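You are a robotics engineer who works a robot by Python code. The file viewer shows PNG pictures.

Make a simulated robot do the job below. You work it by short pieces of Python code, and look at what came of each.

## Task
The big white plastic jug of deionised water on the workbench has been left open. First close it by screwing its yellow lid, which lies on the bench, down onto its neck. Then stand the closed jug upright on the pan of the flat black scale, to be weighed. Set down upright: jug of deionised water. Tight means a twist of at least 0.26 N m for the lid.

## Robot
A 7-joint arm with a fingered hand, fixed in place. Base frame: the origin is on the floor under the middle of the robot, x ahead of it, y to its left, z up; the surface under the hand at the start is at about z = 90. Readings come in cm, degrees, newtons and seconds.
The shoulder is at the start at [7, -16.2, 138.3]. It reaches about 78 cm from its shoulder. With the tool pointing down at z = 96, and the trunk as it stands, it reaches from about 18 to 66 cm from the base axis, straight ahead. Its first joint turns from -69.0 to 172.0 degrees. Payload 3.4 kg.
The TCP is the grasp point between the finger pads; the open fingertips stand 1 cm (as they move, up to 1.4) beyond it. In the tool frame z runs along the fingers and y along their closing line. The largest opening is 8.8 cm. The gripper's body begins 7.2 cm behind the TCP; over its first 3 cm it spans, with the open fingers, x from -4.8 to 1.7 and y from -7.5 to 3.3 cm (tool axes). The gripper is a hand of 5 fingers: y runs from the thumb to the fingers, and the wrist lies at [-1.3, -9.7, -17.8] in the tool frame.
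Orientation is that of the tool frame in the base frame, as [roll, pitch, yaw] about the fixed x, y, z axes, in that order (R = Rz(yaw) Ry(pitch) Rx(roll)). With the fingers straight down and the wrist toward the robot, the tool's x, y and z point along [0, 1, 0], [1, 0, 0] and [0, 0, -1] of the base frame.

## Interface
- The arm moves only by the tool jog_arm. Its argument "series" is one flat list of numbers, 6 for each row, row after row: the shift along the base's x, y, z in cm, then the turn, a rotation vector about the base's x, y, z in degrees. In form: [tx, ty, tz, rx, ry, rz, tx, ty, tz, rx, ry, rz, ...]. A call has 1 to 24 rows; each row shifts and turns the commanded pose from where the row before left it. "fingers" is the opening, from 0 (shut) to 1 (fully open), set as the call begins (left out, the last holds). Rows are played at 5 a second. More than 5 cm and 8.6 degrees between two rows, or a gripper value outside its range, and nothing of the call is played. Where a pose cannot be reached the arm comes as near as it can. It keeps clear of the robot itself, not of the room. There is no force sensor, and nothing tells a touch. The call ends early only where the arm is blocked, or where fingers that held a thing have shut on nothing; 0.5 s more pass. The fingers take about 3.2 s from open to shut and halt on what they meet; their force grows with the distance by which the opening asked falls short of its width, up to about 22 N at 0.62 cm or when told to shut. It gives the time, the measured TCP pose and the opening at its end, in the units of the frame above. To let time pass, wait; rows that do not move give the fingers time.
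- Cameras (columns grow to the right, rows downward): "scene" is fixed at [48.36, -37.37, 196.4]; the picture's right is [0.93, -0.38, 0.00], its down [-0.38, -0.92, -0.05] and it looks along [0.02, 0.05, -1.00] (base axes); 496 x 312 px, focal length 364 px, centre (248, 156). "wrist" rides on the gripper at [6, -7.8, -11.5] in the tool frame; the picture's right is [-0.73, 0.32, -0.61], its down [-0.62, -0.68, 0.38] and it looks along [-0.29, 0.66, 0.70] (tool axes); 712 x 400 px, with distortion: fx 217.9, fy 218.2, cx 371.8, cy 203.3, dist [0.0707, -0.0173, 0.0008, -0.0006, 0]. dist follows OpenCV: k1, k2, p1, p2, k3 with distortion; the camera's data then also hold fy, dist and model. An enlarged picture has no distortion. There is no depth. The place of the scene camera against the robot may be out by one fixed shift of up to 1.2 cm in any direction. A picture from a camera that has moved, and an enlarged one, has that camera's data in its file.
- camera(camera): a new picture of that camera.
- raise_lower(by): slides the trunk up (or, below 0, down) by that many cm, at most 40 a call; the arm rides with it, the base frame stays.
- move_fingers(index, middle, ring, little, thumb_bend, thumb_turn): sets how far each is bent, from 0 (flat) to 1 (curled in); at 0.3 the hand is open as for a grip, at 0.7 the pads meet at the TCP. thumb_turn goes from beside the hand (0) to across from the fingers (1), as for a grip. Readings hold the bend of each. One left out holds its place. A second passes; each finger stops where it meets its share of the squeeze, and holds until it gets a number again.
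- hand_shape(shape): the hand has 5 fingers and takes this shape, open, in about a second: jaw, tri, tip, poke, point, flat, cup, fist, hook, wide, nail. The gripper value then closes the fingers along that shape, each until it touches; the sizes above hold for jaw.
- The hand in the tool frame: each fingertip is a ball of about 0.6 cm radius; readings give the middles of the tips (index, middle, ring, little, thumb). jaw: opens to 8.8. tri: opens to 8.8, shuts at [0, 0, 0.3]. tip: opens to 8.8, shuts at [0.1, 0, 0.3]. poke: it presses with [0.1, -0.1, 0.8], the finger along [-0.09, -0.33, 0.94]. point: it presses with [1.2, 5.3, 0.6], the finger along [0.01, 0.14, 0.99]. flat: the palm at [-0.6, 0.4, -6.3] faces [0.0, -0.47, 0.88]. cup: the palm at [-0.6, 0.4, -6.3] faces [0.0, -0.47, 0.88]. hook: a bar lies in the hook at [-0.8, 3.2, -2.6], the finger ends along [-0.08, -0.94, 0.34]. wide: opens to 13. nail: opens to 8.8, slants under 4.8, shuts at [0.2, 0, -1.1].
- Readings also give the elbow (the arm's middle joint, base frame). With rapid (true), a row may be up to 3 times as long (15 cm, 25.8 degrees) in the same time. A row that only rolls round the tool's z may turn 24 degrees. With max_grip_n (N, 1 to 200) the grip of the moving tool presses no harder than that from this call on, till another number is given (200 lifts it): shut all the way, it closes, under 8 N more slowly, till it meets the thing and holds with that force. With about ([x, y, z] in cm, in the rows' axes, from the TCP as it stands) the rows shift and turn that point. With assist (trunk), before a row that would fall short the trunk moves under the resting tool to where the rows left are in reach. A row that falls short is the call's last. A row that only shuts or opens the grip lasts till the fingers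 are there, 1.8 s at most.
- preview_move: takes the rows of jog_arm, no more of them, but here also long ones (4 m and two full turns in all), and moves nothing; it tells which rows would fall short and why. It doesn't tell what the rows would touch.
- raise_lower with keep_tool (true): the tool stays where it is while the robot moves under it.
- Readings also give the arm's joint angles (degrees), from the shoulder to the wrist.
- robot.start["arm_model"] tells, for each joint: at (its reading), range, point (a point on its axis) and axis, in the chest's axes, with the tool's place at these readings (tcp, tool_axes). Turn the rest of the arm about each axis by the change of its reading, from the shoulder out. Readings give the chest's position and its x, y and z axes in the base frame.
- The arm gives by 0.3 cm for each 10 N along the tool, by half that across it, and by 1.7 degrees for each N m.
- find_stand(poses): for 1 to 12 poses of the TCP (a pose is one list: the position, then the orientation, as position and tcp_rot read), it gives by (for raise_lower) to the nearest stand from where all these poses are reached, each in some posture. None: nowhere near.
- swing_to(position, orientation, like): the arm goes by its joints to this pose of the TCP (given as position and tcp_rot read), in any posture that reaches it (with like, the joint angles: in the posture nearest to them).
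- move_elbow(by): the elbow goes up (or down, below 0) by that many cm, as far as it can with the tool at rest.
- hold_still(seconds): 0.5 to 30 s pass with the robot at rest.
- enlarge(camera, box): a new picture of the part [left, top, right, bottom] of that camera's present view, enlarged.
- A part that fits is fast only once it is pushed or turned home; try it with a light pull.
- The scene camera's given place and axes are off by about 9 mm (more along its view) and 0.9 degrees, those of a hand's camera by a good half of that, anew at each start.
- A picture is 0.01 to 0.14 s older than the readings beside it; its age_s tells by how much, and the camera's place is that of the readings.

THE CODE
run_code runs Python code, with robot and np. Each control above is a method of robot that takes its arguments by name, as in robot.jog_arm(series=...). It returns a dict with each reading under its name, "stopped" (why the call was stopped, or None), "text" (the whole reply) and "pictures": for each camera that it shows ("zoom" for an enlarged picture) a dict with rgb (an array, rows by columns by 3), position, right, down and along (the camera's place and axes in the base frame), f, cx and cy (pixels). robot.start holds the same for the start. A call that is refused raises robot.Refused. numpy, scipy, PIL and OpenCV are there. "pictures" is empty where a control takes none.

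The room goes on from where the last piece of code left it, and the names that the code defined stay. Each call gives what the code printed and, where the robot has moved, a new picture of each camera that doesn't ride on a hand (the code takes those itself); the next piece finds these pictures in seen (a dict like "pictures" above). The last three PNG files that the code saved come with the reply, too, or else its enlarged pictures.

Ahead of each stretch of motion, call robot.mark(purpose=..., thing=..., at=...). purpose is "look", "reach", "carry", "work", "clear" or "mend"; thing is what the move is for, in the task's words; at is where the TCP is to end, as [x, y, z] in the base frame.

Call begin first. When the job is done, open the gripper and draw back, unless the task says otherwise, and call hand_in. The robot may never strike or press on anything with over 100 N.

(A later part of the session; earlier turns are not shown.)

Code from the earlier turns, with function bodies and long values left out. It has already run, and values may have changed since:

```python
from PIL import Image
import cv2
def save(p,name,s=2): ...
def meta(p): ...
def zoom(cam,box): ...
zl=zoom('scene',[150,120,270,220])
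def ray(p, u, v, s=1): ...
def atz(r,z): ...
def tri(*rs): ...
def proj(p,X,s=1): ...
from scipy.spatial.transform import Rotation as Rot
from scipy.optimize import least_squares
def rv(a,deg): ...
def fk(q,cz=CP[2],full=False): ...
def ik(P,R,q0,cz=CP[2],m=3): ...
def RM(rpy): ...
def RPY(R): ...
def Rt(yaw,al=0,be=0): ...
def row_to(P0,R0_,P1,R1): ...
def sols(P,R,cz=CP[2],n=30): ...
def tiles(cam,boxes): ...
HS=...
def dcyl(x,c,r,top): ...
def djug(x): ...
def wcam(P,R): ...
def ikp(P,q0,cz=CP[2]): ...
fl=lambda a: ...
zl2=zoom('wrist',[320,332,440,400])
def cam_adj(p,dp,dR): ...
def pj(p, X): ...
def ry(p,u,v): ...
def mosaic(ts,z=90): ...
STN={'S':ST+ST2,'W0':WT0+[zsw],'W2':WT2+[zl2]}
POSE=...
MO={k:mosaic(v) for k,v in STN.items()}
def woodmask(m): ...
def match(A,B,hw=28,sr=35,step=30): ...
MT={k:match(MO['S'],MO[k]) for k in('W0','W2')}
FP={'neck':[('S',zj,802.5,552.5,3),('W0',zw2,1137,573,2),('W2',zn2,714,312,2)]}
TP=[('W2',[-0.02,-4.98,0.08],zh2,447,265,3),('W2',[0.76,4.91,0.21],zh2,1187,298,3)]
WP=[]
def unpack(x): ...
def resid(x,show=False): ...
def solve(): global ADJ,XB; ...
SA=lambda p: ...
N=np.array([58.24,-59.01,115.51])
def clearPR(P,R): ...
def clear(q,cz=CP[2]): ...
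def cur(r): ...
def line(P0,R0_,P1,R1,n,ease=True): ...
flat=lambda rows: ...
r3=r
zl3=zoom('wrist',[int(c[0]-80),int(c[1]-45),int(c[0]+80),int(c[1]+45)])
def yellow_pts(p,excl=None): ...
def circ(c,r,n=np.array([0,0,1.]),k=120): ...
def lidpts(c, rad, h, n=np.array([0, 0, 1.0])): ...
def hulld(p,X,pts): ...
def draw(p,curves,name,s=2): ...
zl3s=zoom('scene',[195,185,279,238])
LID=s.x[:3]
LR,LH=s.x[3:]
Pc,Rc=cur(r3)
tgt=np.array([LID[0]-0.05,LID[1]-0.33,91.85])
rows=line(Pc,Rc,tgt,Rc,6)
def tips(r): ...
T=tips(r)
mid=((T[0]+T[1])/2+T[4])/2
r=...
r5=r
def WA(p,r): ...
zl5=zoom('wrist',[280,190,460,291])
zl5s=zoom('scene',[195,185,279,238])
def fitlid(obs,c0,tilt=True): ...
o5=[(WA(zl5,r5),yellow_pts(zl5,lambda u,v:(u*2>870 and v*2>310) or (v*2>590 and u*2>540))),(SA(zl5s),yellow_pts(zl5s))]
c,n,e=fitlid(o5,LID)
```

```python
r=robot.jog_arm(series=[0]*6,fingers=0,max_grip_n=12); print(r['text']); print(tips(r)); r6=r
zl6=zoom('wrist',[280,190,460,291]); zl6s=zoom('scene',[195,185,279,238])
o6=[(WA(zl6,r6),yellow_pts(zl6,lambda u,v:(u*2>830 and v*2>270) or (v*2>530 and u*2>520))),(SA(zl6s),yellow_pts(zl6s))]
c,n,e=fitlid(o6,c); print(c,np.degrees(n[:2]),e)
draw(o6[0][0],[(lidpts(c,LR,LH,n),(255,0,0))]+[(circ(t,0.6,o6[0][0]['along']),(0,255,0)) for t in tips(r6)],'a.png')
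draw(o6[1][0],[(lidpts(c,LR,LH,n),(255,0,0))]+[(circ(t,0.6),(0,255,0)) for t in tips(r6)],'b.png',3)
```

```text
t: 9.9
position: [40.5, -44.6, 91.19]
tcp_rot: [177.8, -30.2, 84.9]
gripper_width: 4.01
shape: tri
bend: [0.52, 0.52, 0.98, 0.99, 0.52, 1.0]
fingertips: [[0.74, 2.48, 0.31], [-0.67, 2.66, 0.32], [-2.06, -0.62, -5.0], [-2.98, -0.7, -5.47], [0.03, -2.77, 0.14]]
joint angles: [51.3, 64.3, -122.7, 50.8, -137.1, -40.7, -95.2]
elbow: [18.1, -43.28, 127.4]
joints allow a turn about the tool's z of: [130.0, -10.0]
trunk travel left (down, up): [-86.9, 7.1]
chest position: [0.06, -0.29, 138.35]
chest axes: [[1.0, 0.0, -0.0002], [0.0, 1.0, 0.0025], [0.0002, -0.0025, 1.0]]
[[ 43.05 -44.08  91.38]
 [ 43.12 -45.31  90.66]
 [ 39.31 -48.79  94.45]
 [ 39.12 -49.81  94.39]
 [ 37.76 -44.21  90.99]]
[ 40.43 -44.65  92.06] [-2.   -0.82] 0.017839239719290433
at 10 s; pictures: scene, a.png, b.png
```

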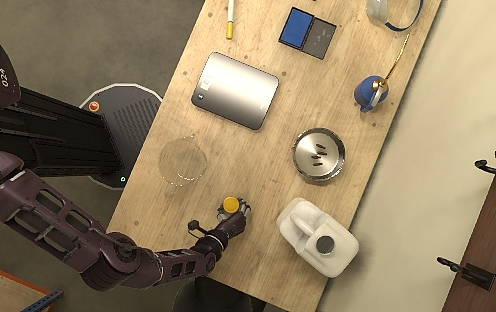

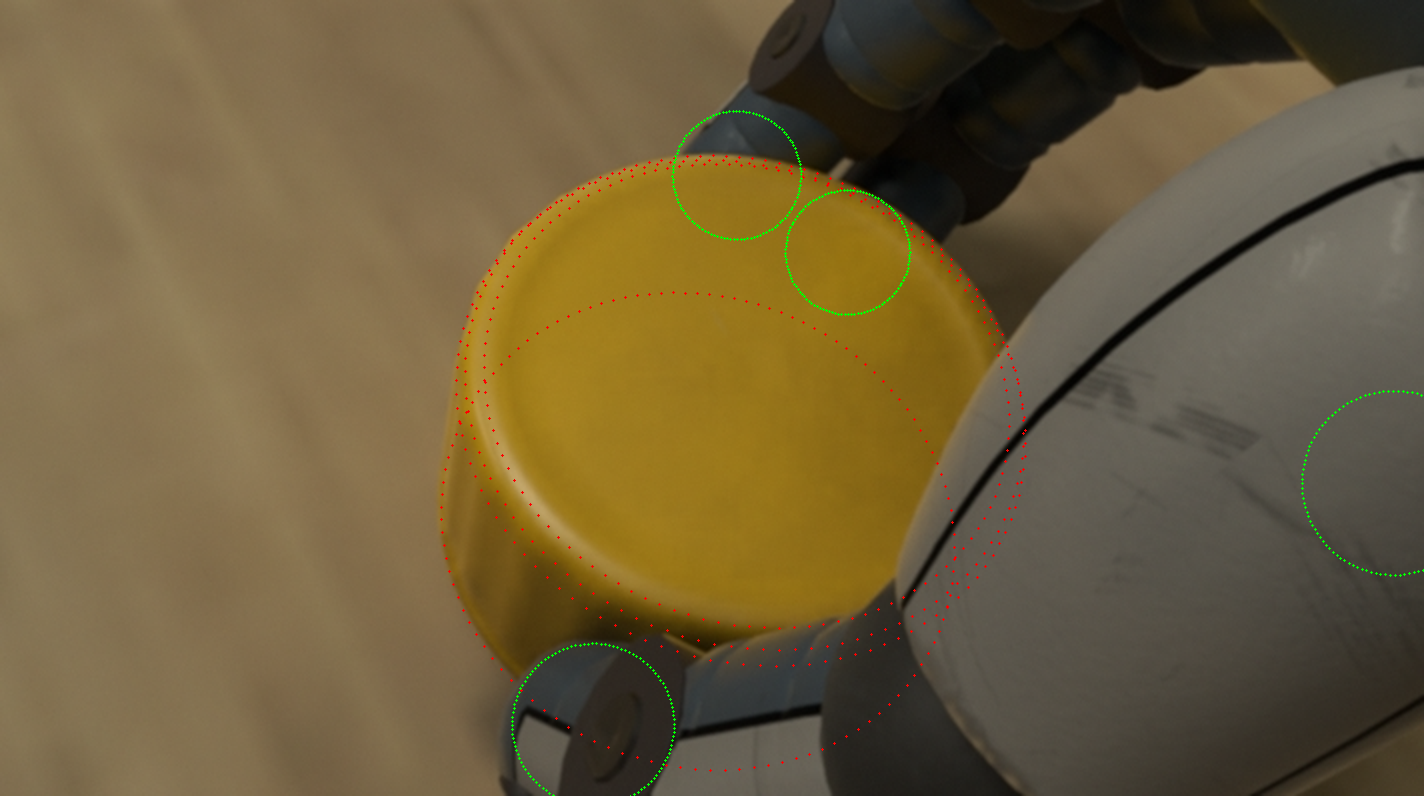

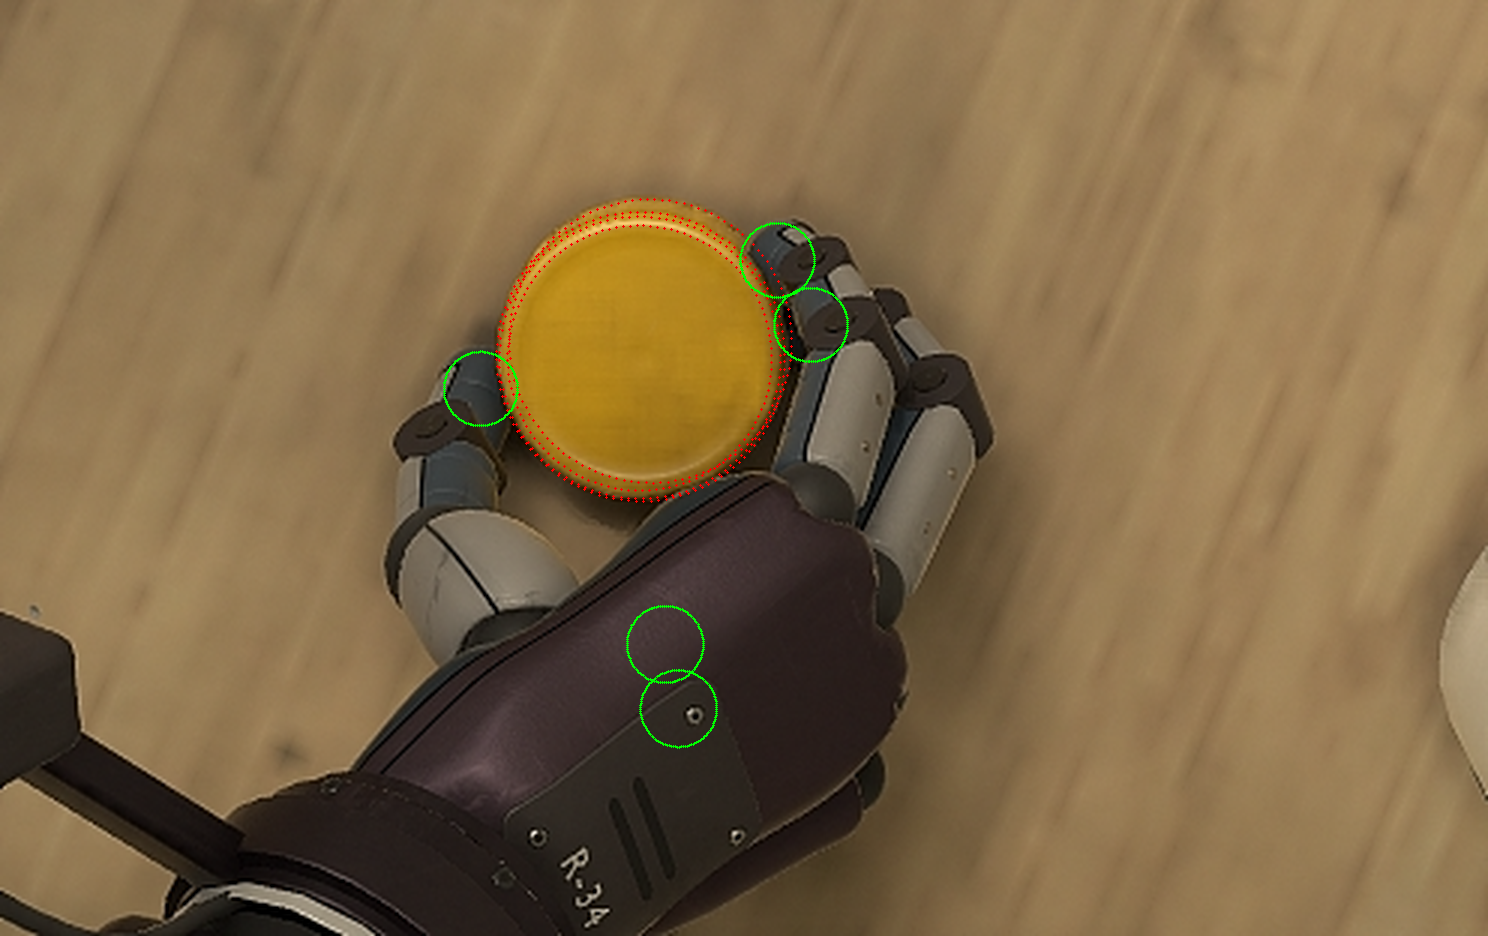

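```python
P5,R5=cur(r5); P6,R6=cur(r6)
LT=R6.T@(c-(P5+P6)/2); LN=R6.T@np.array([0,0,1.]); print(LT,LN)
def pose_at(top,yaw,al=30.2,be=-2.2):
    R=Rt(yaw,al,be); return top-R@LT,R
for q3 in (-70,-95,-120):
    q=np.array([85,60,q3,45,-120,50,-70.])
    print('q3',q3)
    for yaw in (45,40,35,30,20,5,-10,-25,-30,-35,-40):
        P,R=pose_at(N+[0,0,0.5],yaw)
        qq,e=ik(P,R,np.array([82,55,q3,40,-100,50,-100.]),m=1)
        w=P+R@np.array([-1.3,-9.7,-17.8])
        print('  ',yaw,qq.round(0),round(e,2),np.linalg.norm(w-[6.95,-16.2,138.35]).round(1))
Pu=P6+[0,0,7]; qu,e=ik(Pu,R6,np.array([68,76,-128,68,-148,-31,-90.]),m=3); print(qu,e)
for Pw,yw in [([44,-47,119],50),([46,-49,120],45),([48,-51,121],40),([52,-54,121],35)]:
    Rw=Rt(yw,30.2,-2.2)
    qw,e=ik(np.array(Pw),Rw,np.array([85,78,-112,80,-130,25,-88.]))
    path=[qu+(qw-qu)*t for t in np.linspace(0,1,15)]
    print(Pw,qw.round(0),round(e,2),np.min([clear(q) for q in path],0),min(djug(fk(q)[0])-3 for q in path),[fk(q)[0].round(0).tolist() for q in path[::3]])
```

```text
[ 0.37  0.03 -0.83] [ 0.5   0.03 -0.86]
q3 -70
   45 [  65.   57.  -48.   26.  -89.   43. -171.] 0.09 57.0
   40 [  66.   62.  -63.   35.  -88.   37. -155.] 0.0 56.1
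   35 [  68.   64.  -70.   41.  -95.   34. -139.] 0.0 55.4
   30 [  70.   66.  -76.   46. -103.   34. -123.] 0.0 54.7
   20 [  71.   66.  -79.   52. -121.   38.  -98.] 0.0 53.8
   5 [  72.   63.  -80.   55. -135.   51.  -75.] 0.0 53.3
   -10 [  75.   58.  -83.   50. -139.   62.  -61.] 0.0 54.0
   -25 [  79.   48.  -89.   37. -137.   69.  -52.] 0.0 55.9
   -30 [  80.   43.  -92.   27. -134.   70.  -51.] 0.0 56.7
   -35 [  80.   36.  -95.   14. -130.   68.  -53.] 0.28 57.7
   -40 [  81.   36.  -97.   14. -129.   70.  -49.] 0.97 58.7
q3 -95
   45 [  65.   58.  -50.   26.  -88.   43. -171.] 0.09 57.0
   40 [  71.   63.  -76.   35.  -78.   35. -156.] 0.0 56.1
   35 [  74.   65.  -85.   41.  -86.   31. -139.] 0.0 55.4
   30 [  78.   66.  -92.   46.  -96.   30. -122.] 0.0 54.7
   20 [  81.   66.  -96.   52. -115.   35.  -94.] 0.0 53.8
   5 [  82.   64.  -97.   55. -129.   47.  -70.] 0.0 53.3
   -10 [  84.   58. -101.   50. -132.   58.  -56.] 0.0 54.0
   -25 [  85.   48. -106.   37. -126.   66.  -49.] 0.0 55.9
   -30 [  84.   43. -108.   27. -122.   67.  -49.] 0.0 56.7
   -35 [  82.   36. -110.   14. -117.   67.  -52.] 0.28 57.7
   -40 [  82.   35. -112.   14. -116.   69.  -47.] 0.97 58.7
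q3 -120
   45 [  65.   58.  -51.   26.  -87.   43. -171.] 0.09 57.0
   40 [  76.   63.  -88.   35.  -70.   32. -157.] 0.0 56.1
   35 [  80.   65.  -98.   41.  -78.   28. -140.] 0.0 55.4
   30 [  85.   66. -107.   46.  -89.   26. -122.] 0.0 54.7
   20 [  90.   65. -114.   52. -109.   30.  -91.] 0.0 53.8
   5 [  91.   62. -115.   55. -123.   43.  -66.] 0.0 53.3
   -10 [  92.   56. -118.   50. -123.   54.  -52.] 0.0 54.0
   -25 [  90.   46. -123.   37. -114.   62.  -46.] 0.0 55.9
   -30 [  88.   41. -124.   27. -110.   64.  -48.] 0.0 56.7
   -35 [  84.   35. -124.   14. -104.   65.  -51.] 0.28 57.7
   -40 [  84.   35. -126.   14. -102.   67.  -47.] 0.97 58.7
[  69.7    76.28 -129.2    67.98 -150.4   -32.66  -87.55] 4.923866362371182e-05
[44, -47, 119] [  89.  101.  -99.  105. -110.   34. -115.] 0.0 [ 8.17 -1.44  7.03] 1.8854664774360756 [[40.0, -45.0, 98.0], [45.0, -47.0, 103.0], [47.0, -49.0, 107.0], [47.0, -49.0, 112.0], [46.0, -48.0, 116.0]]
[46, -49, 120] [  92.   98.  -99.  101. -112.   38. -110.] 0.0 [ 8.17 -2.41  7.03] 0.10557096971390578 [[40.0, -45.0, 98.0], [45.0, -47.0, 103.0], [48.0, -49.0, 108.0], [49.0, -50.0, 113.0], [47.0, -50.0, 117.0]]
[48, -51, 121] [  94.   94. -100.   95. -114.   41. -106.] 0.0 [ 8.17 -3.3   7.03] -1.8213904917250283 [[40.0, -45.0, 98.0], [46.0, -48.0, 103.0], [49.0, -50.0, 108.0], [50.0, -52.0, 113.0], [49.0, -52.0, 118.0]]
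[52, -54, 121] [  96.   85. -103.   82. -112.   40. -105.] 0.0 [ 8.17 -4.79  7.03] -4.228960446114058 [[40.0, -45.0, 98.0], [47.0, -48.0, 103.0], [51.0, -52.0, 108.0], [53.0, -54.0, 113.0], [53.0, -54.0, 118.0]]
at 10 s; pictures: none, as the robot has not moved
```

```python
HS.append((LT+[0,0,1.0],2.6))
res=[]
for up in (4,8):
  qu,e=ik(P6+[0,0,up],R6,np.array([60+up,72,-126,62,-145,-35,-92.]),m=3)
  for Pw in ([38,-42,118],[40,-41,118],[40,-43,118],[42,-40,118],[42,-42,118],[40,-42,113],[42,-42,113],[40,-44,113]):
    for yw in (45,55,62):
        Rw=Rt(yw,30.2,-2.2)
        qw,e=ik(np.array(Pw),Rw,np.array([82,90,-112,100,-130,25,-95.]))
        path=[qu+(qw-qu)*t for t in np.linspace(0,1,15)]
        print(up,Pw,yw,qw.round(0),round(e,2),np.min([clear(q) for q in path],0))
```

```text
4 [38, -42, 118] 45 [  87.  111. -101.  127. -133.   39.  -88.] 0.0 [6.24 3.46 2.63]
4 [38, -42, 118] 55 [  81.  111.  -97.  121. -117.   30. -109.] 0.0 [6.24 2.6  2.63]
4 [38, -42, 118] 62 [  84.  111.  -99.  117. -100.   29. -131.] 0.0 [6.24 1.28 2.63]
4 [40, -41, 118] 45 [  89.  107. -102.  126. -135.   42.  -85.] 0.0 [6.24 3.74 2.63]
4 [40, -41, 118] 55 [  84.  107.  -99.  121. -120.   33. -105.] 0.0 [6.24 2.84 2.63]
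4 [40, -41, 118] 62 [  85.  107.  -99.  117. -105.   30. -124.] 0.0 [6.24 1.67 2.63]
4 [40, -43, 118] 45 [  87.  107. -101.  122. -131.   39.  -90.] 0.0 [6.24 2.64 2.63]
4 [40, -43, 118] 55 [  84.  108.  -98.  117. -113.   31. -112.] 0.0 [6.24 1.54 2.63]
4 [40, -43, 118] 62 [  87.  107. -100.  112.  -97.   30. -133.] 0.0 [6.24 0.11 2.63]
4 [42, -40, 118] 45 [  90.  102. -103.  125. -136.   44.  -81.] 0.0 [6.24 4.04 2.63]
4 [42, -40, 118] 55 [  87.  103. -100.  120. -123.   35. -101.] 0.0 [6.24 3.16 2.63]
4 [42, -40, 118] 62 [  86.  103.  -99.  116. -109.   31. -119.] 0.0 [6.24 2.13 2.63]
4 [42, -42, 118] 45 [  89.  103. -102.  121. -133.   41.  -86.] 0.0 [6.24 2.96 2.63]
4 [42, -42, 118] 55 [  86.  104.  -99.  116. -117.   33. -108.] 0.0 [6.24 1.9  2.63]
4 [42, -42, 118] 62 [  87.  103. -100.  112. -102.   30. -127.] 0.0 [6.24 0.6  2.63]
4 [40, -42, 113] 45 [  90.  104. -114.  121. -147.   34.  -76.] 0.0 [5.26 4.56 2.63]
4 [40, -42, 113] 55 [  84.  104. -108.  116. -131.   24.  -97.] 0.0 [6.17 3.96 2.63]
4 [40, -42, 113] 62 [  78.  103. -104.  112. -111.   18. -120.] 0.0 [6.24 2.97 2.63]
4 [42, -42, 113] 45 [  89.  100. -113.  118. -146.   35.  -75.] 0.0 [5.61 4.4  2.63]
4 [42, -42, 113] 55 [  84.  101. -108.  113. -131.   24.  -96.] 0.0 [6.24 3.64 2.63]
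4 [42, -42, 113] 62 [  81.  100. -105.  109. -110.   19. -120.] 0.0 [6.24 2.47 2.63]
4 [40, -44, 113] 45 [  89.  105. -113.  117. -142.   31.  -81.] 0.0 [6.24 3.62 2.63]
4 [40, -44, 113] 55 [  80.  104. -106.  111. -123.   20. -105.] 0.0 [6.24 2.89 2.63]
4 [40, -44, 113] 62 [  83.  104. -107.  107.  -98.   19. -135.] 0.0 [6.24 1.23 2.63]
8 [38, -42, 118] 45 [  87.  111. -101.  127. -133.   39.  -88.] 0.0 [7.21 4.04 6.63]
8 [38, -42, 118] 55 [  81.  111.  -97.  121. -117.   30. -109.] 0.0 [7.77 3.31 6.63]
8 [38, -42, 118] 62 [  84.  111.  -99.  117. -100.   29. -131.] 0.0 [7.77 2.05 6.63]
8 [40, -41, 118] 45 [  89.  107. -102.  126. -135.   42.  -85.] 0.0 [6.87 4.24 6.63]
8 [40, -41, 118] 55 [  84.  107.  -99.  121. -120.   33. -105.] 0.0 [7.77 3.49 6.63]
8 [40, -41, 118] 62 [  85.  107.  -99.  117. -105.   30. -124.] 0.0 [7.77 2.45 6.63]
8 [40, -43, 118] 45 [  87.  107. -101.  122. -131.   39.  -90.] 0.0 [7.77 3.18 6.63]
8 [40, -43, 118] 55 [  84.  108.  -98.  117. -113.   31. -112.] 0.0 [7.77 2.21 6.63]
8 [40, -43, 118] 62 [  87.  107. -100.  112.  -97.   30. -133.] 0.0 [7.77 0.86 6.63]
8 [42, -40, 118] 45 [  90.  102. -103.  125. -136.   44.  -81.] 0.0 [6.67 4.44 6.63]
8 [42, -40, 118] 55 [  87.  103. -100.  120. -123.   35. -101.] 0.0 [7.76 3.7  6.63]
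8 [42, -40, 118] 62 [  86.  103.  -99.  116. -109.   31. -119.] 0.0 [7.77 2.79 6.63]
8 [42, -42, 118] 45 [  89.  103. -102.  121. -133.   41.  -86.] 0.0 [7.77 3.4  6.63]
8 [42, -42, 118] 55 [  86.  104.  -99.  116. -117.   33. -108.] 0.0 [7.77 2.47 6.63]
8 [42, -42, 118] 62 [  87.  103. -100.  112. -102.   30. -127.] 0.0 [7.77 1.3  6.63]
8 [40, -42, 113] 45 [  90.  104. -114.  121. -147.   34.  -76.] 0.0 [5.41 5.01 6.63]
8 [40, -42, 113] 55 [  84.  104. -108.  116. -131.   24.  -97.] 0.0 [6.31 4.54 6.63]
8 [40, -42, 113] 62 [  78.  103. -104.  112. -111.   18. -120.] 0.0 [7.1  3.67 6.63]
8 [42, -42, 113] 45 [  89.  100. -113.  118. -146.   35.  -75.] 0.0 [5.79 4.78 6.63]
8 [42, -42, 113] 55 [  84.  101. -108.  113. -131.   24.  -96.] 0.0 [6.78 4.15 6.63]
8 [42, -42, 113] 62 [  81.  100. -105.  109. -110.   19. -120.] 0.0 [7.59 3.11 6.63]
8 [40, -44, 113] 45 [  89.  105. -113.  117. -142.   31.  -81.] 0.0 [6.97 4.08 6.63]
8 [40, -44, 113] 55 [  80.  104. -106.  111. -123.   20. -105.] 0.0 [7.77 3.44 6.63]
8 [40, -44, 113] 62 [  83.  104. -107.  107.  -98.   19. -135.] 0.0 [7.77 1.88 6.63]
at 10 s; pictures: none, as the robot has not moved
```

```python
robot.mark(purpose='carry',thing='yellow lid',at=[58.3,-59.0,115.3])
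rows=line(P6,R6,P6+[-0.3,0.3,6],R6,4)
print(robot.preview_move(series=flat(rows))['text'][:100])
r=robot.jog_arm(series=flat(rows)); print(r['text']); r7=r
if r['stopped'] is None and 3.7<r['gripper_width']<4.5:
    Pw=np.array([42,-42,116.]); Rw=Rt(48,30.2,-2.2)
    qw,e=ik(Pw,Rw,np.array([84,95,-106,110,-132,30,-90.]))
    qu=np.array(r['joint angles']); cl=np.min([clear(qu+(qw-qu)*t) for t in np.linspace(0,1,15)],0); print(qw,cl)
    if cl.min()>3:
        r=robot.swing_to(position=fl(Pw),orientation=fl(RPY(Rw)),like=fl(qw)); print(r['text']); r8=r
W8=robot.camera(camera='wrist')['pictures']['wrist']; save(W8,'a.png',2)
```

```text
every row is in reach
fingertips at the last pose, as now bent (base frame): [[42.7, -43.7, 97.3], [
t: 11.2
position: [40.16, -44.26, 97.17]
tcp_rot: [177.8, -30.1, 84.7]
gripper_width: 4.03
shape: tri
bend: [0.52, 0.52, 1.0, 1.0, 0.52, 1.0]
fingertips: [[0.85, 2.45, 0.28], [-0.67, 2.66, 0.32], [-2.06, -0.44, -5.49], [-3.05, -0.46, -5.91], [0.03, -2.77, 0.14]]
joint angles: [66.5, 76.4, -126.3, 69.3, -148.9, -31.3, -90.1]
elbow: [15.1, -45.72, 133.12]
joints allow a turn about the tool's z of: [30.0, -40.0]
trunk travel left (down, up): [-86.9, 7.1]
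chest position: [0.04, -0.31, 138.35]
chest axes: [[1.0, 0.0, -0.0001], [0.0, 1.0, 0.0027], [0.0001, -0.0027, 1.0]]
[  85.76  102.51 -103.62  118.38 -134.17   34.98  -87.26] [6.91 4.18 4.88]
t: 13.8
position: [42.02, -42.05, 115.95]
tcp_rot: [177.8, -30.2, 48.0]
gripper_width: 3.95
shape: tri
bend: [0.52, 0.52, 1.0, 1.0, 0.53, 1.0]
fingertips: [[0.85, 2.45, 0.28], [-0.67, 2.66, 0.32], [-2.12, -0.32, -5.59], [-3.05, -0.46, -5.91], [-0.03, -2.86, 0.13]]
joint angles: [82.9, 102.2, -101.0, 119.1, -135.1, 35.3, -85.7]
elbow: [2.82, -46.92, 138.46]
trunk travel left (down, up): [-86.9, 7.1]
chest position: [-0.0, -0.29, 138.35]
chest axes: [[1.0, 0.0, 0.0002], [0.0, 1.0, 0.0026], [-0.0002, -0.0026, 1.0]]
at 14 s; pictures: scene, a.png
```

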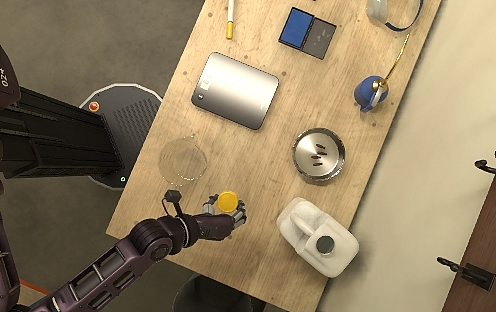

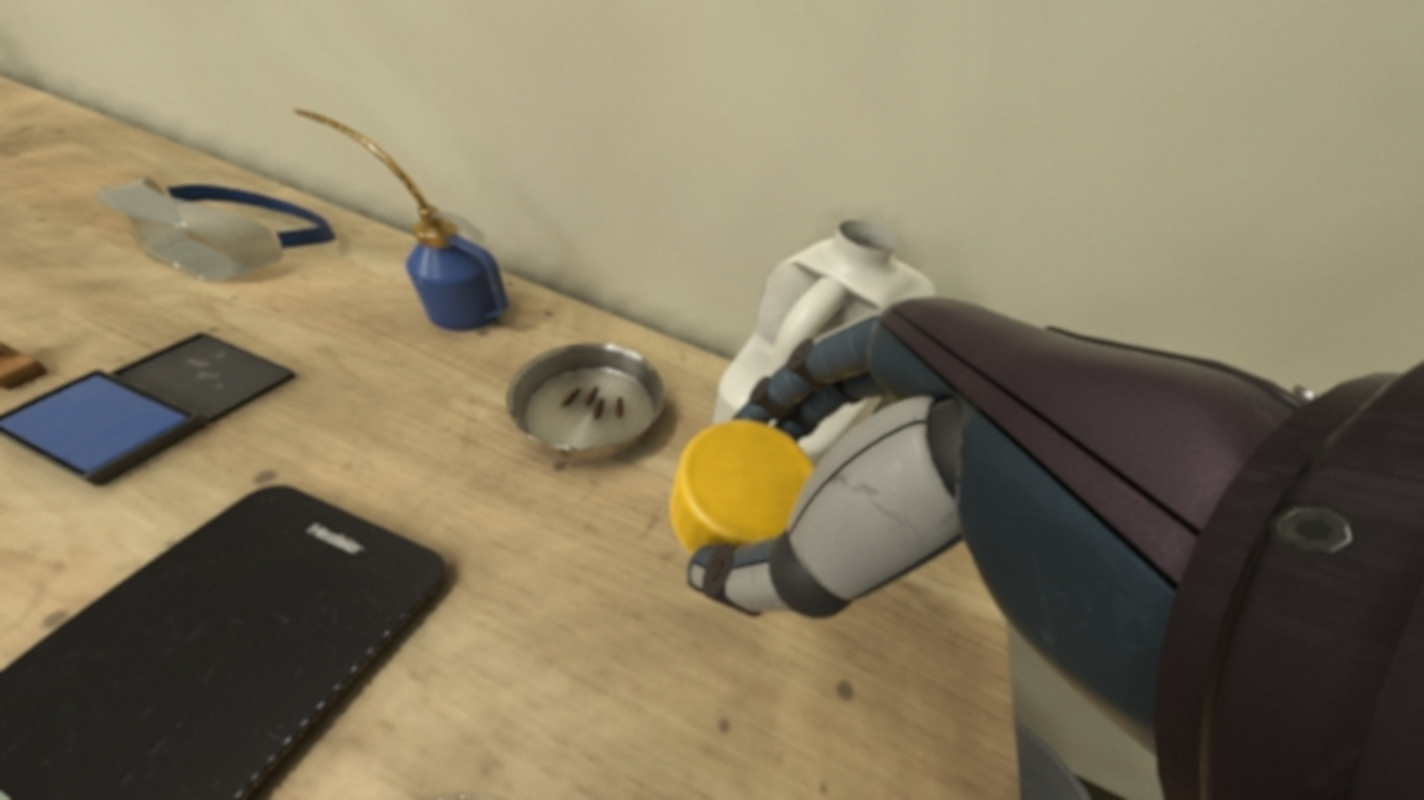

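```python
zl8=zoom('wrist',[280,190,460,291]); zl8s=zoom('scene',[185,178,269,231]); zn8=zoom('wrist',[370,95,490,162])
WT8=tiles('wrist',[[x,y,x+178,y+100] for x,y in [(80,130),(10,220),(160,200),(180,290),(340,300)]])
STN['W8']=WT8; POSE['W8']=cur(r8); MO['W8']=mosaic(WT8); MT['W8']=match(MO['S'],MO['W8']); print(len(MT['W8']))
import inspect
def resid(x,show=False):
    A=unpack(x); z0=x[12]; rs=[x[0:3]/1.0,x[3:6]/0.6,x[6:9]/0.35,x[9:12]/0.35,[(z0-90)/0.3]]
    for i,k in enumerate(POSE): e=x[13+6*i:19+6*i]; rs+=[e[:3]/0.07,e[3:]/0.1]
    def tp(k,xy):
        o=np.array(STN[k][0]['position']); d=(np.c_[xy,np.full(len(xy),90.)]-o)@A[k][1].T; o=o+A[k][0]
        return o[:2]+d[:,:2]*((z0-o[2])/d[:,2])[:,None]
    for k,m in MT.items():
        e=(tp('S',m[:,:2])-tp(k,m[:,2:4]))/0.05
        if show: print(k,'median err',np.median(np.linalg.norm(e,axis=1))*0.05)
        n=np.linalg.norm(e,axis=1,keepdims=True)+1e-9
        rs.append((e/n*np.sqrt(np.log1p(n**2))).ravel())
    for name,obs in FP.items():
        rr=[ry(cam_adj(p,*A[k]),u/s,v/s) for k,p,u,v,s in obs]; X,er=tri(*rr)
        rs+= [np.cross(X-o,d)/0.03 for o,d in rr]
        if show: print(name,X,np.round(er,3))
    for k,t,p,u,v,s in TP:
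        X=POSE[k][0]+POSE[k][1]@np.array(t); o,d=ry(cam_adj(p,*A['S']),u/s,v/s); rs.append(np.cross(X-o,d)/0.2)
    for k,t,p,u,v,s in WP:
        X=POSE[k][0]+POSE[k][1]@np.array(t); o,d=ry(cam_adj(p,*A[k]),u/s,v/s); rs.append(np.cross(X-o,d)/0.2)
    return np.concatenate([np.ravel(a) for a in rs])
solve()
def truepose(k):
    i=list(POSE).index(k); e=XB[13+6*i:19+6*i]; return POSE[k][0]+e[:3],Rot.from_rotvec(np.radians(e[3:])).as_matrix()@POSE[k][1]
obs=[(cam_adj(zl,*ADJ['S']),yellow_pts(zl)),(SA(zl3s),yellow_pts(zl3s)),(cam_adj(zl2,*ADJ['W2']),yellow_pts(zl2)),(cam_adj(zl3,*ADJ['W3']),yellow_pts(zl3,lambda u,v:(u*2-540)*0.66+(v*2-600)*0.75>-25))]
s=least_squares(lambda x:np.concatenate([hulld(p,lidpts(x[:3],x[3],x[4]),c) for p,c in obs]),np.r_[LID,2.3,1.9],loss='soft_l1',f_scale=0.02); print('lid',s.x); LR,LH=s.x[3:]
P8,R8=truepose('W8')
o8=[(cam_adj(zl8,*ADJ['W8']),yellow_pts(zl8,lambda u,v:(u*2>830 and v*2>290) or (v*2>560 and u*2>520))),(SA(zl8s),yellow_pts(zl8s))]
c,n,e=fitlid(o8,P8+R8@LT); print(c,np.degrees(n[:2]),e,'in tool',R8.T@(c-P8),LT)
draw(o8[0][0],[(lidpts(c,LR,LH,n),(255,0,0))],'a.png')
draw(o8[1][0],[(lidpts(c,LR,LH,n),(255,0,0))],'b.png',3)
N=tri(*[ry(cam_adj(p,*ADJ[k]),u/s_,v/s_) for k,p,u,v,s_ in FP['neck']])[0]
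draw(cam_adj(zn8,*ADJ['W8']),[(circ(N,2.13),(255,0,0)),(circ(N-[0,0,1],2.13),(0,255,0)),(circ(N-[0,0,2],2.33),(0,0,255))],'c.png')
```

```text
211
W0 median err 0.014508680183680445
W2 median err 0.0206230745652054
W3 median err 0.0195074819749844
W8 median err 0.01803625194832876
neck [ 58.31 -58.95 115.42] [0.01 0.01 0.01]
x [ 0.53 -0.14 -0.08 -0.48  0.38  0.02 -0.24  0.04  0.29  0.01  0.1  -0.22 89.96]
sd [0.15 0.17 0.26 0.08 0.08 0.12 0.09 0.1  0.14 0.07 0.06 0.12 0.13]
pose [[-0.04 -0.03 -0.   -0.    0.08  0.01]
 [-0.   -0.03 -0.02 -0.06 -0.03 -0.02]
 [-0.01  0.08 -0.04 -0.02  0.   -0.01]
 [ 0.02 -0.05  0.06  0.04 -0.06 -0.01]]
lid [ 40.42 -44.55  92.08   2.34   2.25]
[ 41.97 -42.04 116.74] [-1.89 -1.66] 0.013317293758878185 in tool [ 0.37 -0.07 -0.63] [ 0.37  0.03 -0.83]
at 14 s; pictures: a.png, b.png, c.png
```

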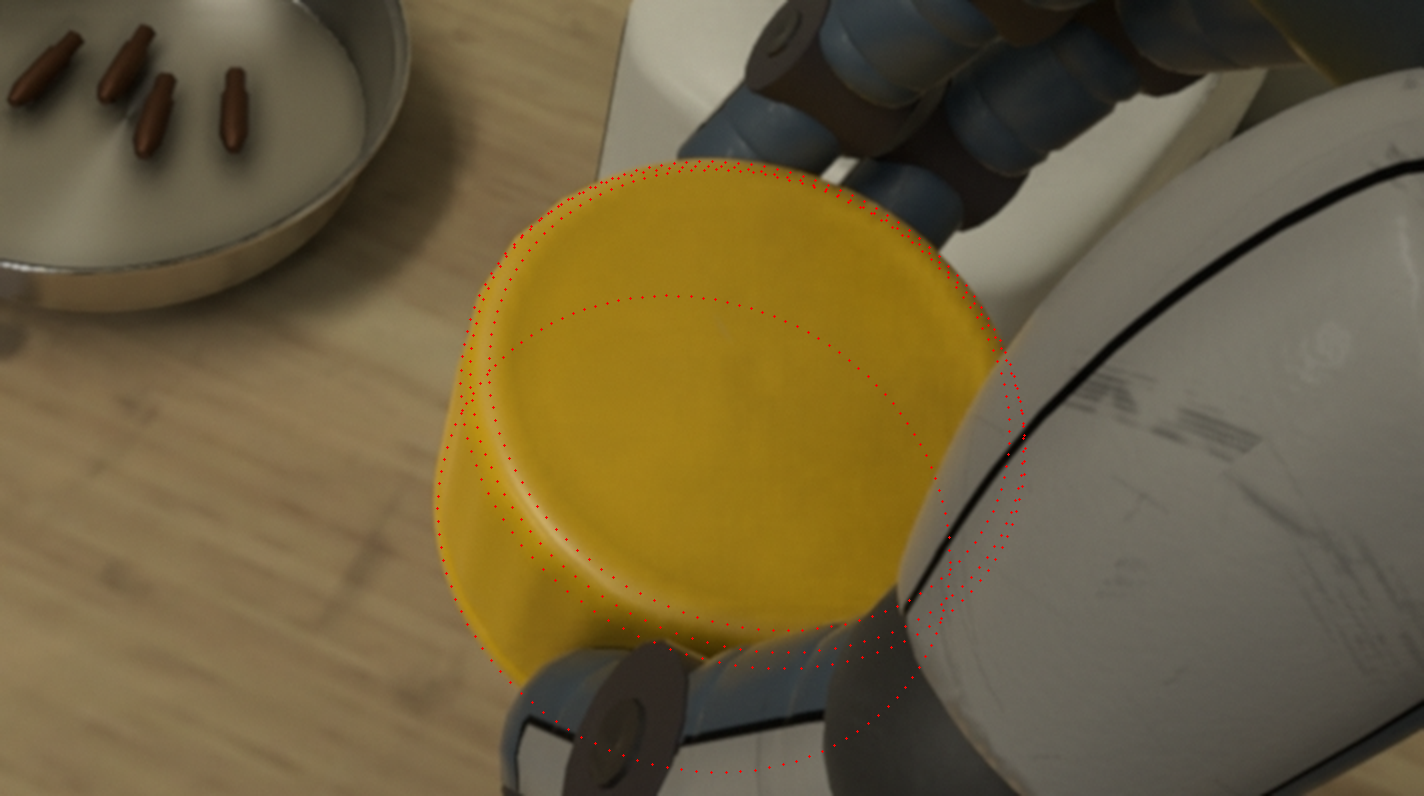

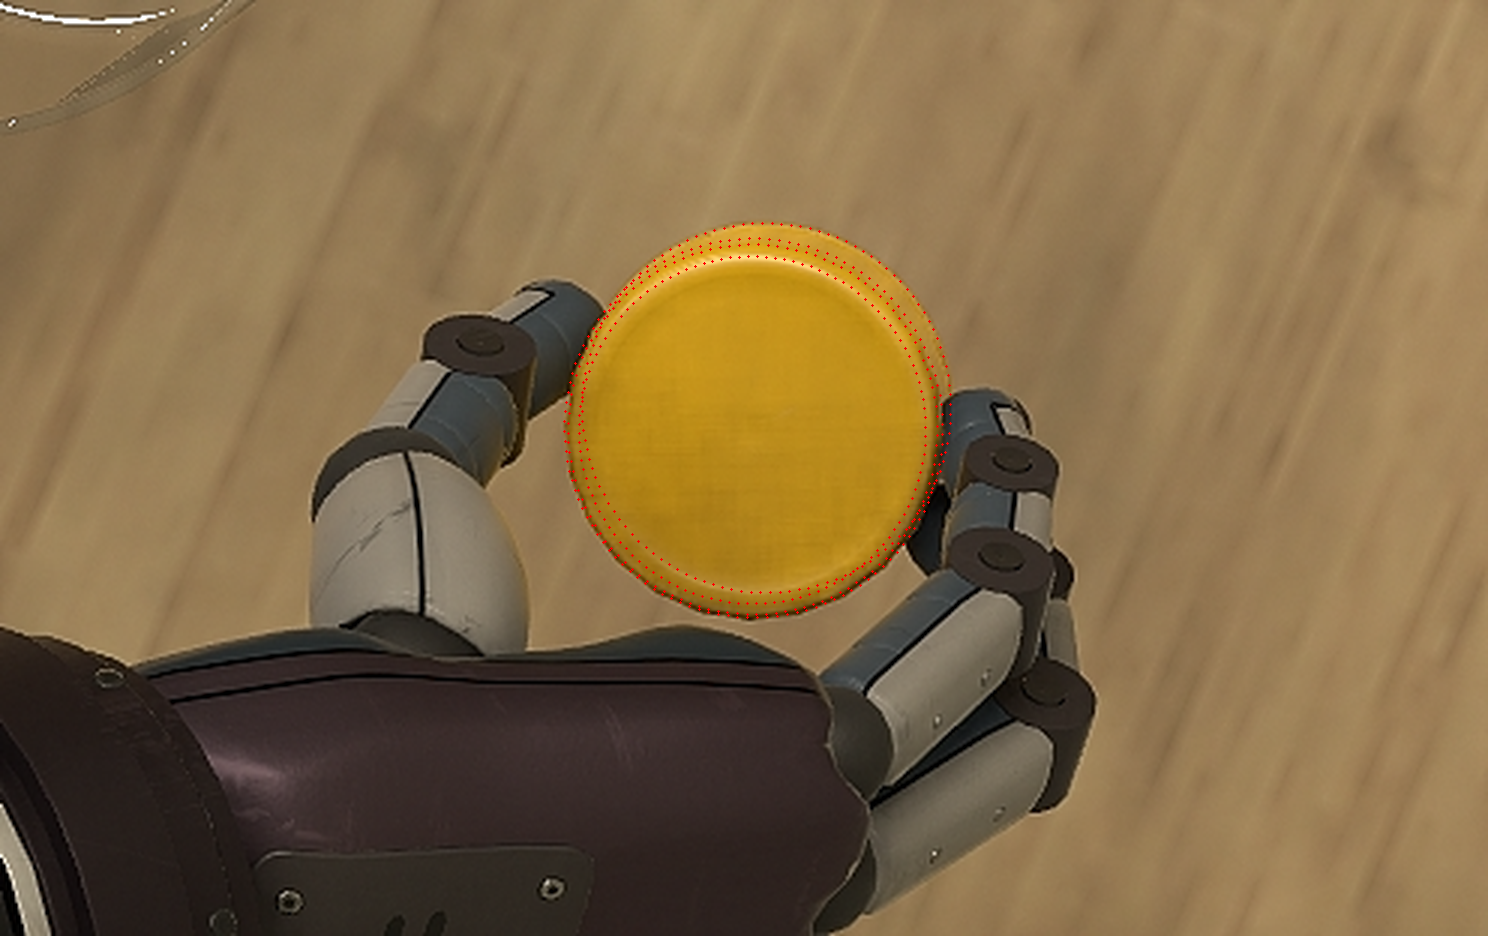

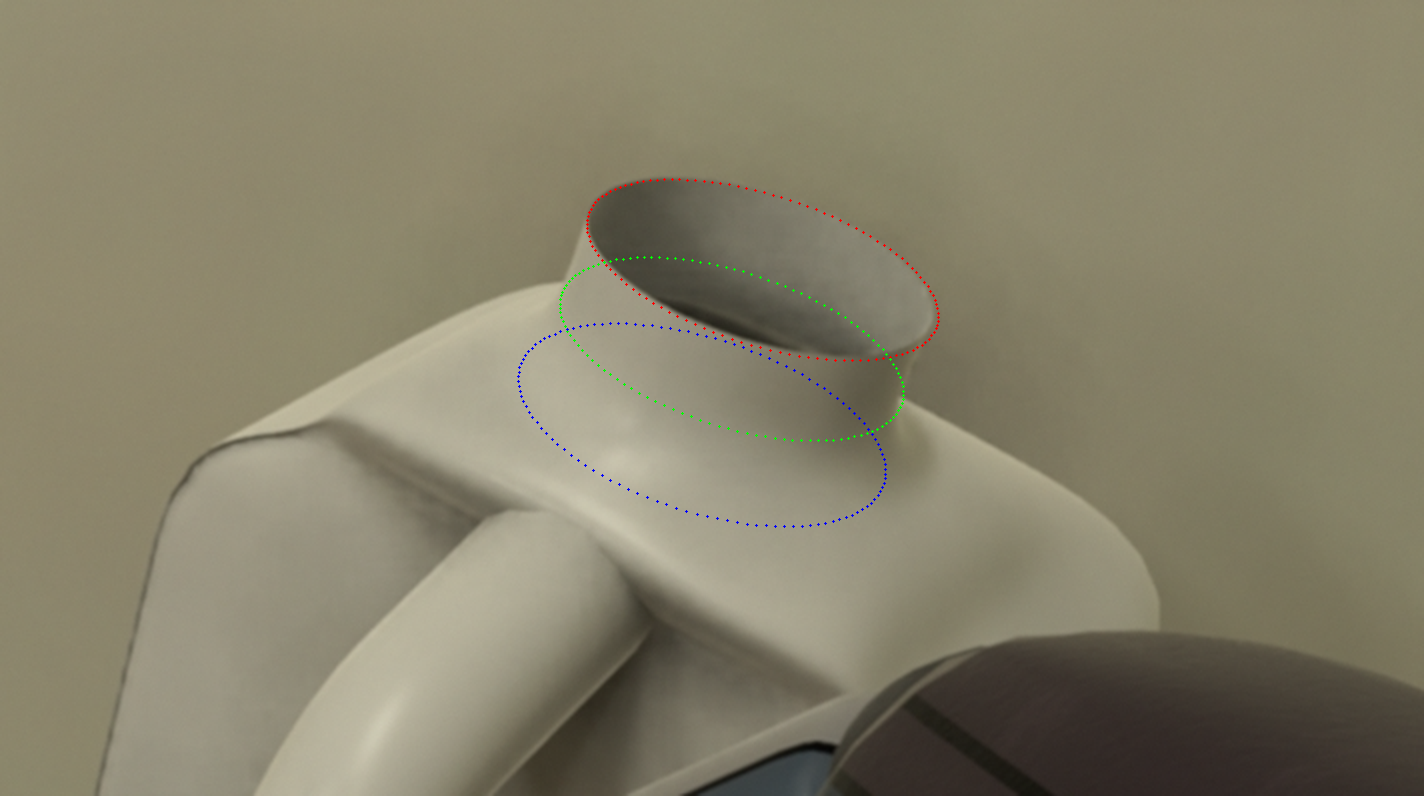

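```python
LT=R8.T@(c-P8); LN=R8.T@n
def level(R,ln):
    nn=R@ln; ax=np.cross(nn,[0,0,1.]); return Rot.from_rotvec(ax/np.linalg.norm(ax)*np.arcsin(np.linalg.norm(ax))).as_matrix()@R
RZ=lambda a: rv([0,0,1],a)
Rlev=level(R8,LN); print(RPY(Rlev))
YAW0=39
RN=RZ(YAW0-RPY(Rlev)[2])@Rlev
PN=N+[0,0,LH+0.7]-RN@LT; print(PN)
def bez(pts,Ra,Rb,n):
    pts=np.array(pts,float); t=np.linspace(0,1,n+1); t=0.4*t+0.6*(0.5-0.5*np.cos(np.pi*t)); from math import comb
    k=len(pts)-1; X=sum(np.outer(comb(k,i)*t**i*(1-t)**(k-i),pts[i]) for i in range(k+1))
    w=np.degrees(Rot.from_matrix(Rb@Ra.T).as_rotvec())
    poses=[(X[i],Rot.from_rotvec(np.radians(w*t[i])).as_matrix()@Ra) for i in range(n+1)]
    return [fl(np.r_[X[i+1]-X[i],w*(t[i+1]-t[i])]) for i in range(n)],poses
rows,poses=bez([P8,P8+[3,-3,4],PN+[-3,3,2.5],PN],R8,RN,12)
for P,R in poses: print(P,clearPR(P,R))
print(robot.preview_move(series=flat(rows+[[0,0,-1.8,0,0,0]]+[[0,0,0,0,0,-7]]*11))['text'])
```

```text
[178.11 -27.77  47.85]
[ 58.34 -59.04 117.64]
[ 42.04 -42.1  116.01] [10.1   7.77 23.45]
[ 42.47 -42.53 116.51] [10.79  7.39 23.95]
[ 43.23 -43.31 117.16] [11.84  6.53 24.6 ]
[ 44.4  -44.52 117.86] [13.28  5.31 25.3 ]
[ 46.01 -46.2  118.51] [15.12  3.96 25.94]
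[ 47.99 -48.27 118.99] [17.36  3.34 26.42]
[ 50.19 -50.57 119.26] [19.85  2.69 26.69]
[ 52.38 -52.87 119.29] [22.38  2.13 26.71]
[ 54.36 -54.94 119.1 ] [24.67  1.54 26.53]
[ 55.97 -56.61 118.76] [26.52  0.05 26.18]
[ 57.15 -57.83 118.35] [27.84 -0.63 25.77]
[ 57.91 -58.6  117.95] [28.66 -1.03 25.37]
[ 58.34 -59.04 117.64] [29.1  -1.34 25.06]
would fall short: row 24 (row 24: the arm is stretched; short by 0.1 cm and 6.0 degrees; no clear posture reaches the last pose from here; it does with the tool turned by [1.0, -28.0, 10.0] degrees about the base axes; with assist the robot looks for a place from which the rows are in reach)
fingertips at the last pose, as now bent (base frame): [[57.4, -61.4, 116.0], [56.3, -60.7, 115.3], [55.1, -55.9, 119.7], [54.4, -55.0, 119.6], [60.0, -56.8, 115.5]]
at 14 s; pictures: scene
```

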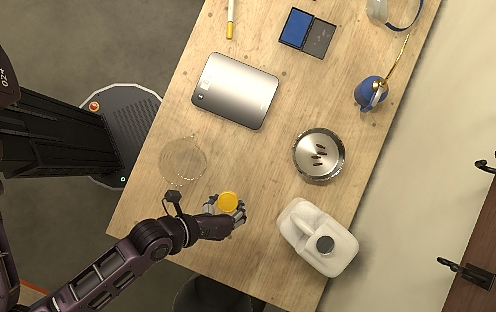

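```python
robot.mark(purpose='carry',thing='yellow lid',at=[58.3,-59.0,115.9])
r=robot.jog_arm(series=flat(rows)); print(r['text']); r9=r
SBOX=[283,217,367,270]; WBOX=[280,190,460,291]
EXW=lambda u,v:(u*2>830 and v*2>290) or (v*2>560 and u*2>520)
LOG=[]
def look(r,c0=None,exw=EXW,show=True):
    zw_=zoom('wrist',WBOX); zs_=zoom('scene',SBOX); P,R=cur(r)
    o=[(WA(zw_,r),yellow_pts(zw_,exw)),(SA(zs_),yellow_pts(zs_))]
    c,n,e=fitlid(o,P+R@LT if c0 is None else c0)
    print('lid top',c,'tilt',np.degrees(n[:2]),'bottom',c-LH*n,'err',round(e,3),'in tool',R.T@(c-P),'N',N)
    if show:
        cv=[(lidpts(c,LR,LH,n)[::2],(255,0,0)),(circ(N,2.13,k=60),(0,0,255))]
        draw(o[0][0],cv,'a.png'); draw(o[1][0],cv,'b.png',3)
    LOG.append((r,zw_,zs_,c,n))
    return c,n
c,n=look(r9)
```

```text
t: 16.8
position: [58.29, -58.8, 117.88]
tcp_rot: [177.8, -28.1, 38.9]
gripper_width: 4.01
shape: tri
bend: [0.53, 0.53, 1.0, 1.0, 0.52, 1.0]
fingertips: [[0.69, 2.45, 0.26], [-0.68, 2.47, 0.24], [-2.12, -0.32, -5.59], [-3.05, -0.46, -5.91], [-0.03, -2.87, 0.24]]
joint angles: [79.7, 65.4, -86.1, 41.0, -84.5, 36.4, -145.7]
elbow: [22.15, -42.97, 135.87]
joints allow a turn about the tool's z of: [30.0, -10.0]
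trunk travel left (down, up): [-86.9, 7.1]
chest position: [-0.05, -0.21, 138.29]
chest axes: [[1.0, 0.0, 0.0005], [0.0, 1.0, 0.0014], [-0.0005, -0.0014, 1.0]]
lid top [ 58.16 -58.75 118.67] tilt [-3.55  3.05] bottom [ 58.3  -58.87 116.43] err 0.015 in tool [ 0.31 -0.09 -0.73] N [ 58.31 -58.95 115.42]
at 17 s; pictures: scene, a.png, b.png
```

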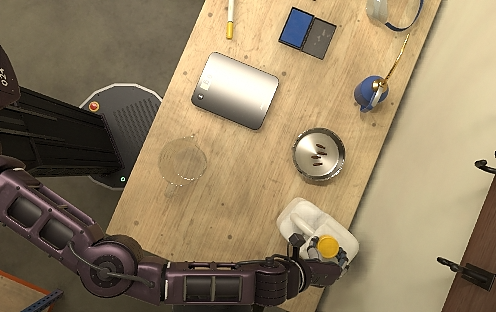

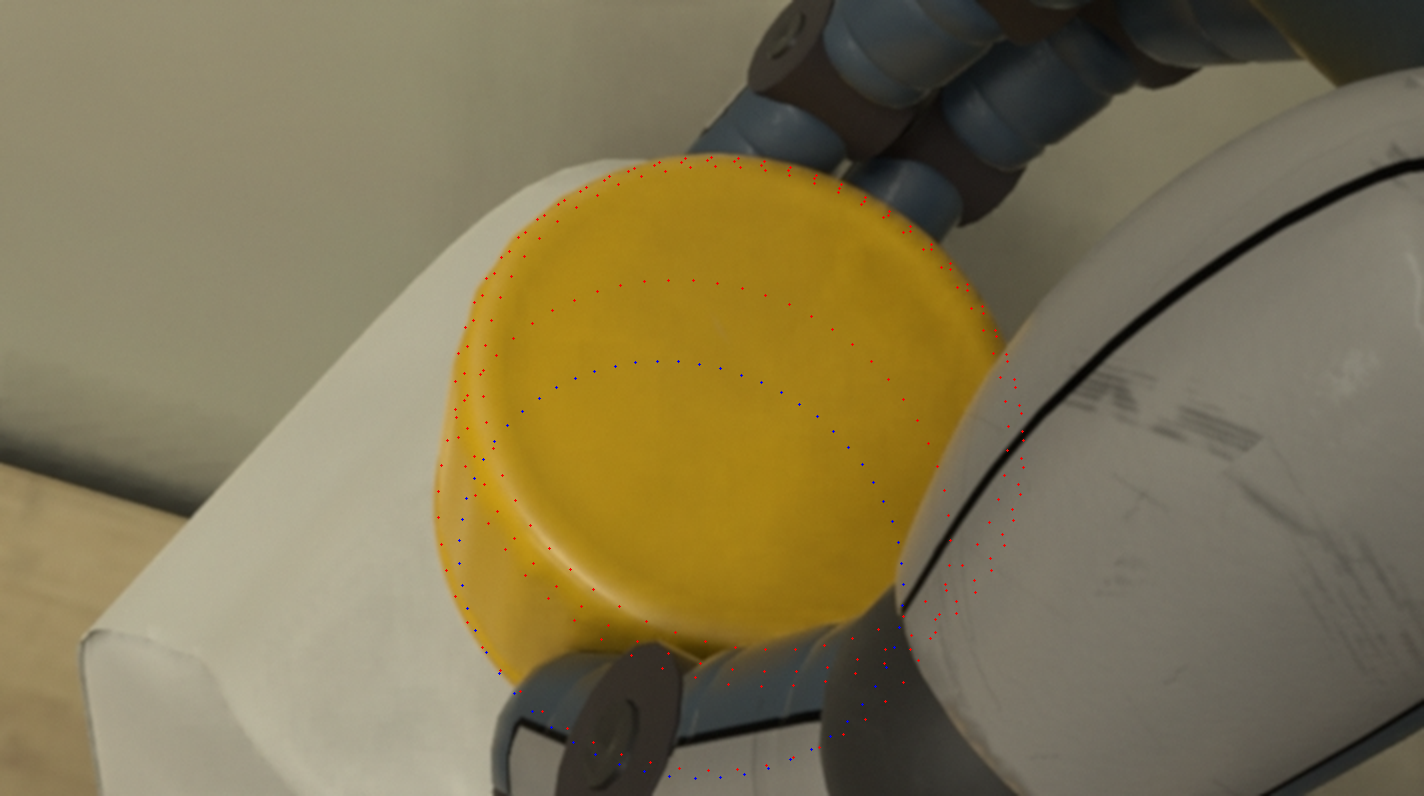

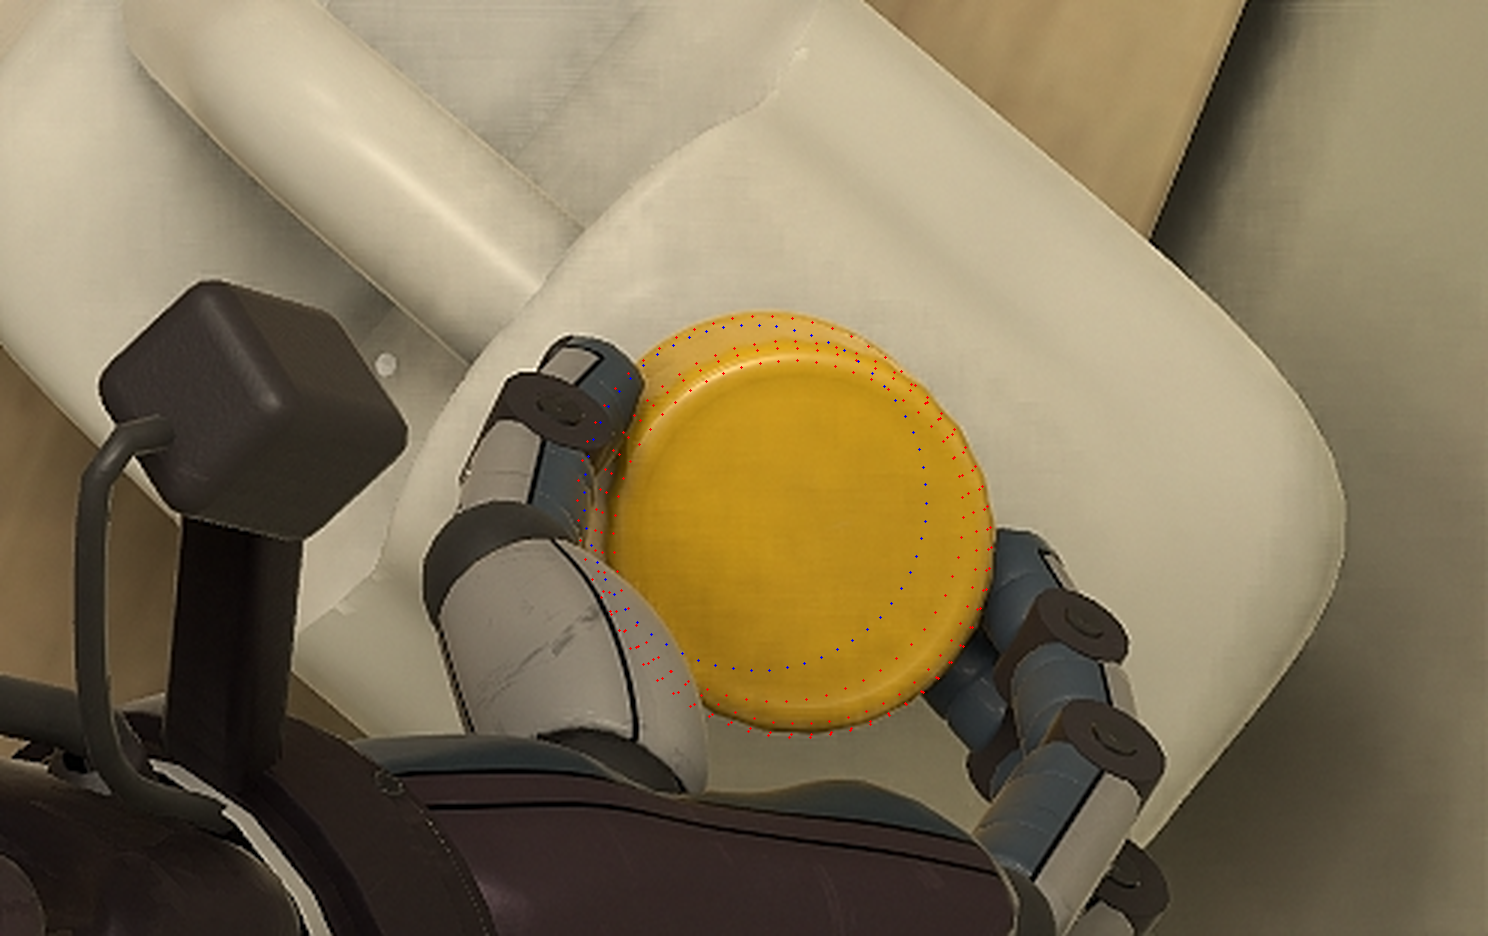

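```python
zw9,zs9=LOG[-1][1:3]
def crop(p): 
    a=p['rgb'][50:398,190:550].astype(float); return cv2.resize(np.clip((a-40)*1.5,0,255).astype(np.uint8),None,fx=2,fy=2,interpolation=cv2.INTER_CUBIC)
Image.fromarray(np.hstack([crop(zl8),crop(zw9)])).save('a.png')
def edges(p):
    g=np.log(p['rgb'].astype(np.float32)+8); g=cv2.GaussianBlur(g,(0,0),1.5)
    e=np.sqrt((cv2.Sobel(g,cv2.CV_32F,1,0)**2+cv2.Sobel(g,cv2.CV_32F,0,1)**2).sum(2)); return np.clip(e*700,0,255)
E=np.dstack([edges(zl8),edges(zw9),edges(zw9)]).astype(np.uint8)
Image.fromarray(cv2.resize(E,None,fx=2,fy=2)).save('b.png')
EXS=lambda u,v:(u*3<720 and v*3>350)
P9,R9=cur(r9)
for o in ([(WA(zw9,r9),yellow_pts(zw9,EXW))],[(WA(zw9,r9),yellow_pts(zw9,EXW)),(SA(zs9),yellow_pts(zs9,EXS))]):
    c_,n_,e=fitlid(o,c); print(c_,np.degrees(n_[:2]),np.degrees(R9.T@n_),R9.T@(c_-P9))
for o,(P,R) in (([o8[0]],(P8,R8)),([o6[0]],(P6,R6)),([o5[0]],(P5,R5))):
    c_,n_,e=fitlid(o,P+R@LT); print(c_,np.degrees(n_[:2]),np.degrees(R.T@n_),R.T@(c_-P))
```

```text
[ 58.15 -58.76 118.72] [-2.73  2.33] [ 26.36  -1.58 -50.85] [ 0.32 -0.09 -0.79]
[ 58.16 -58.76 118.7 ] [-2.88  2.59] [ 26.38  -1.88 -50.83] [ 0.32 -0.08 -0.76]
[ 41.96 -42.05 116.65] [-4.84 -1.53] [ 24.99  -0.57 -51.56] [ 0.31 -0.07 -0.56]
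[ 40.4  -44.67  92.03] [-4.14 -1.94] [ 26.74  -2.01 -50.63] [ 0.35 -0.06 -0.77]
[ 40.55 -44.54  91.94] [-1.33 -1.13] [ 27.73   0.7  -50.13] [ 0.38  0.19 -0.69]
at 17 s; pictures: a.png, b.png
```

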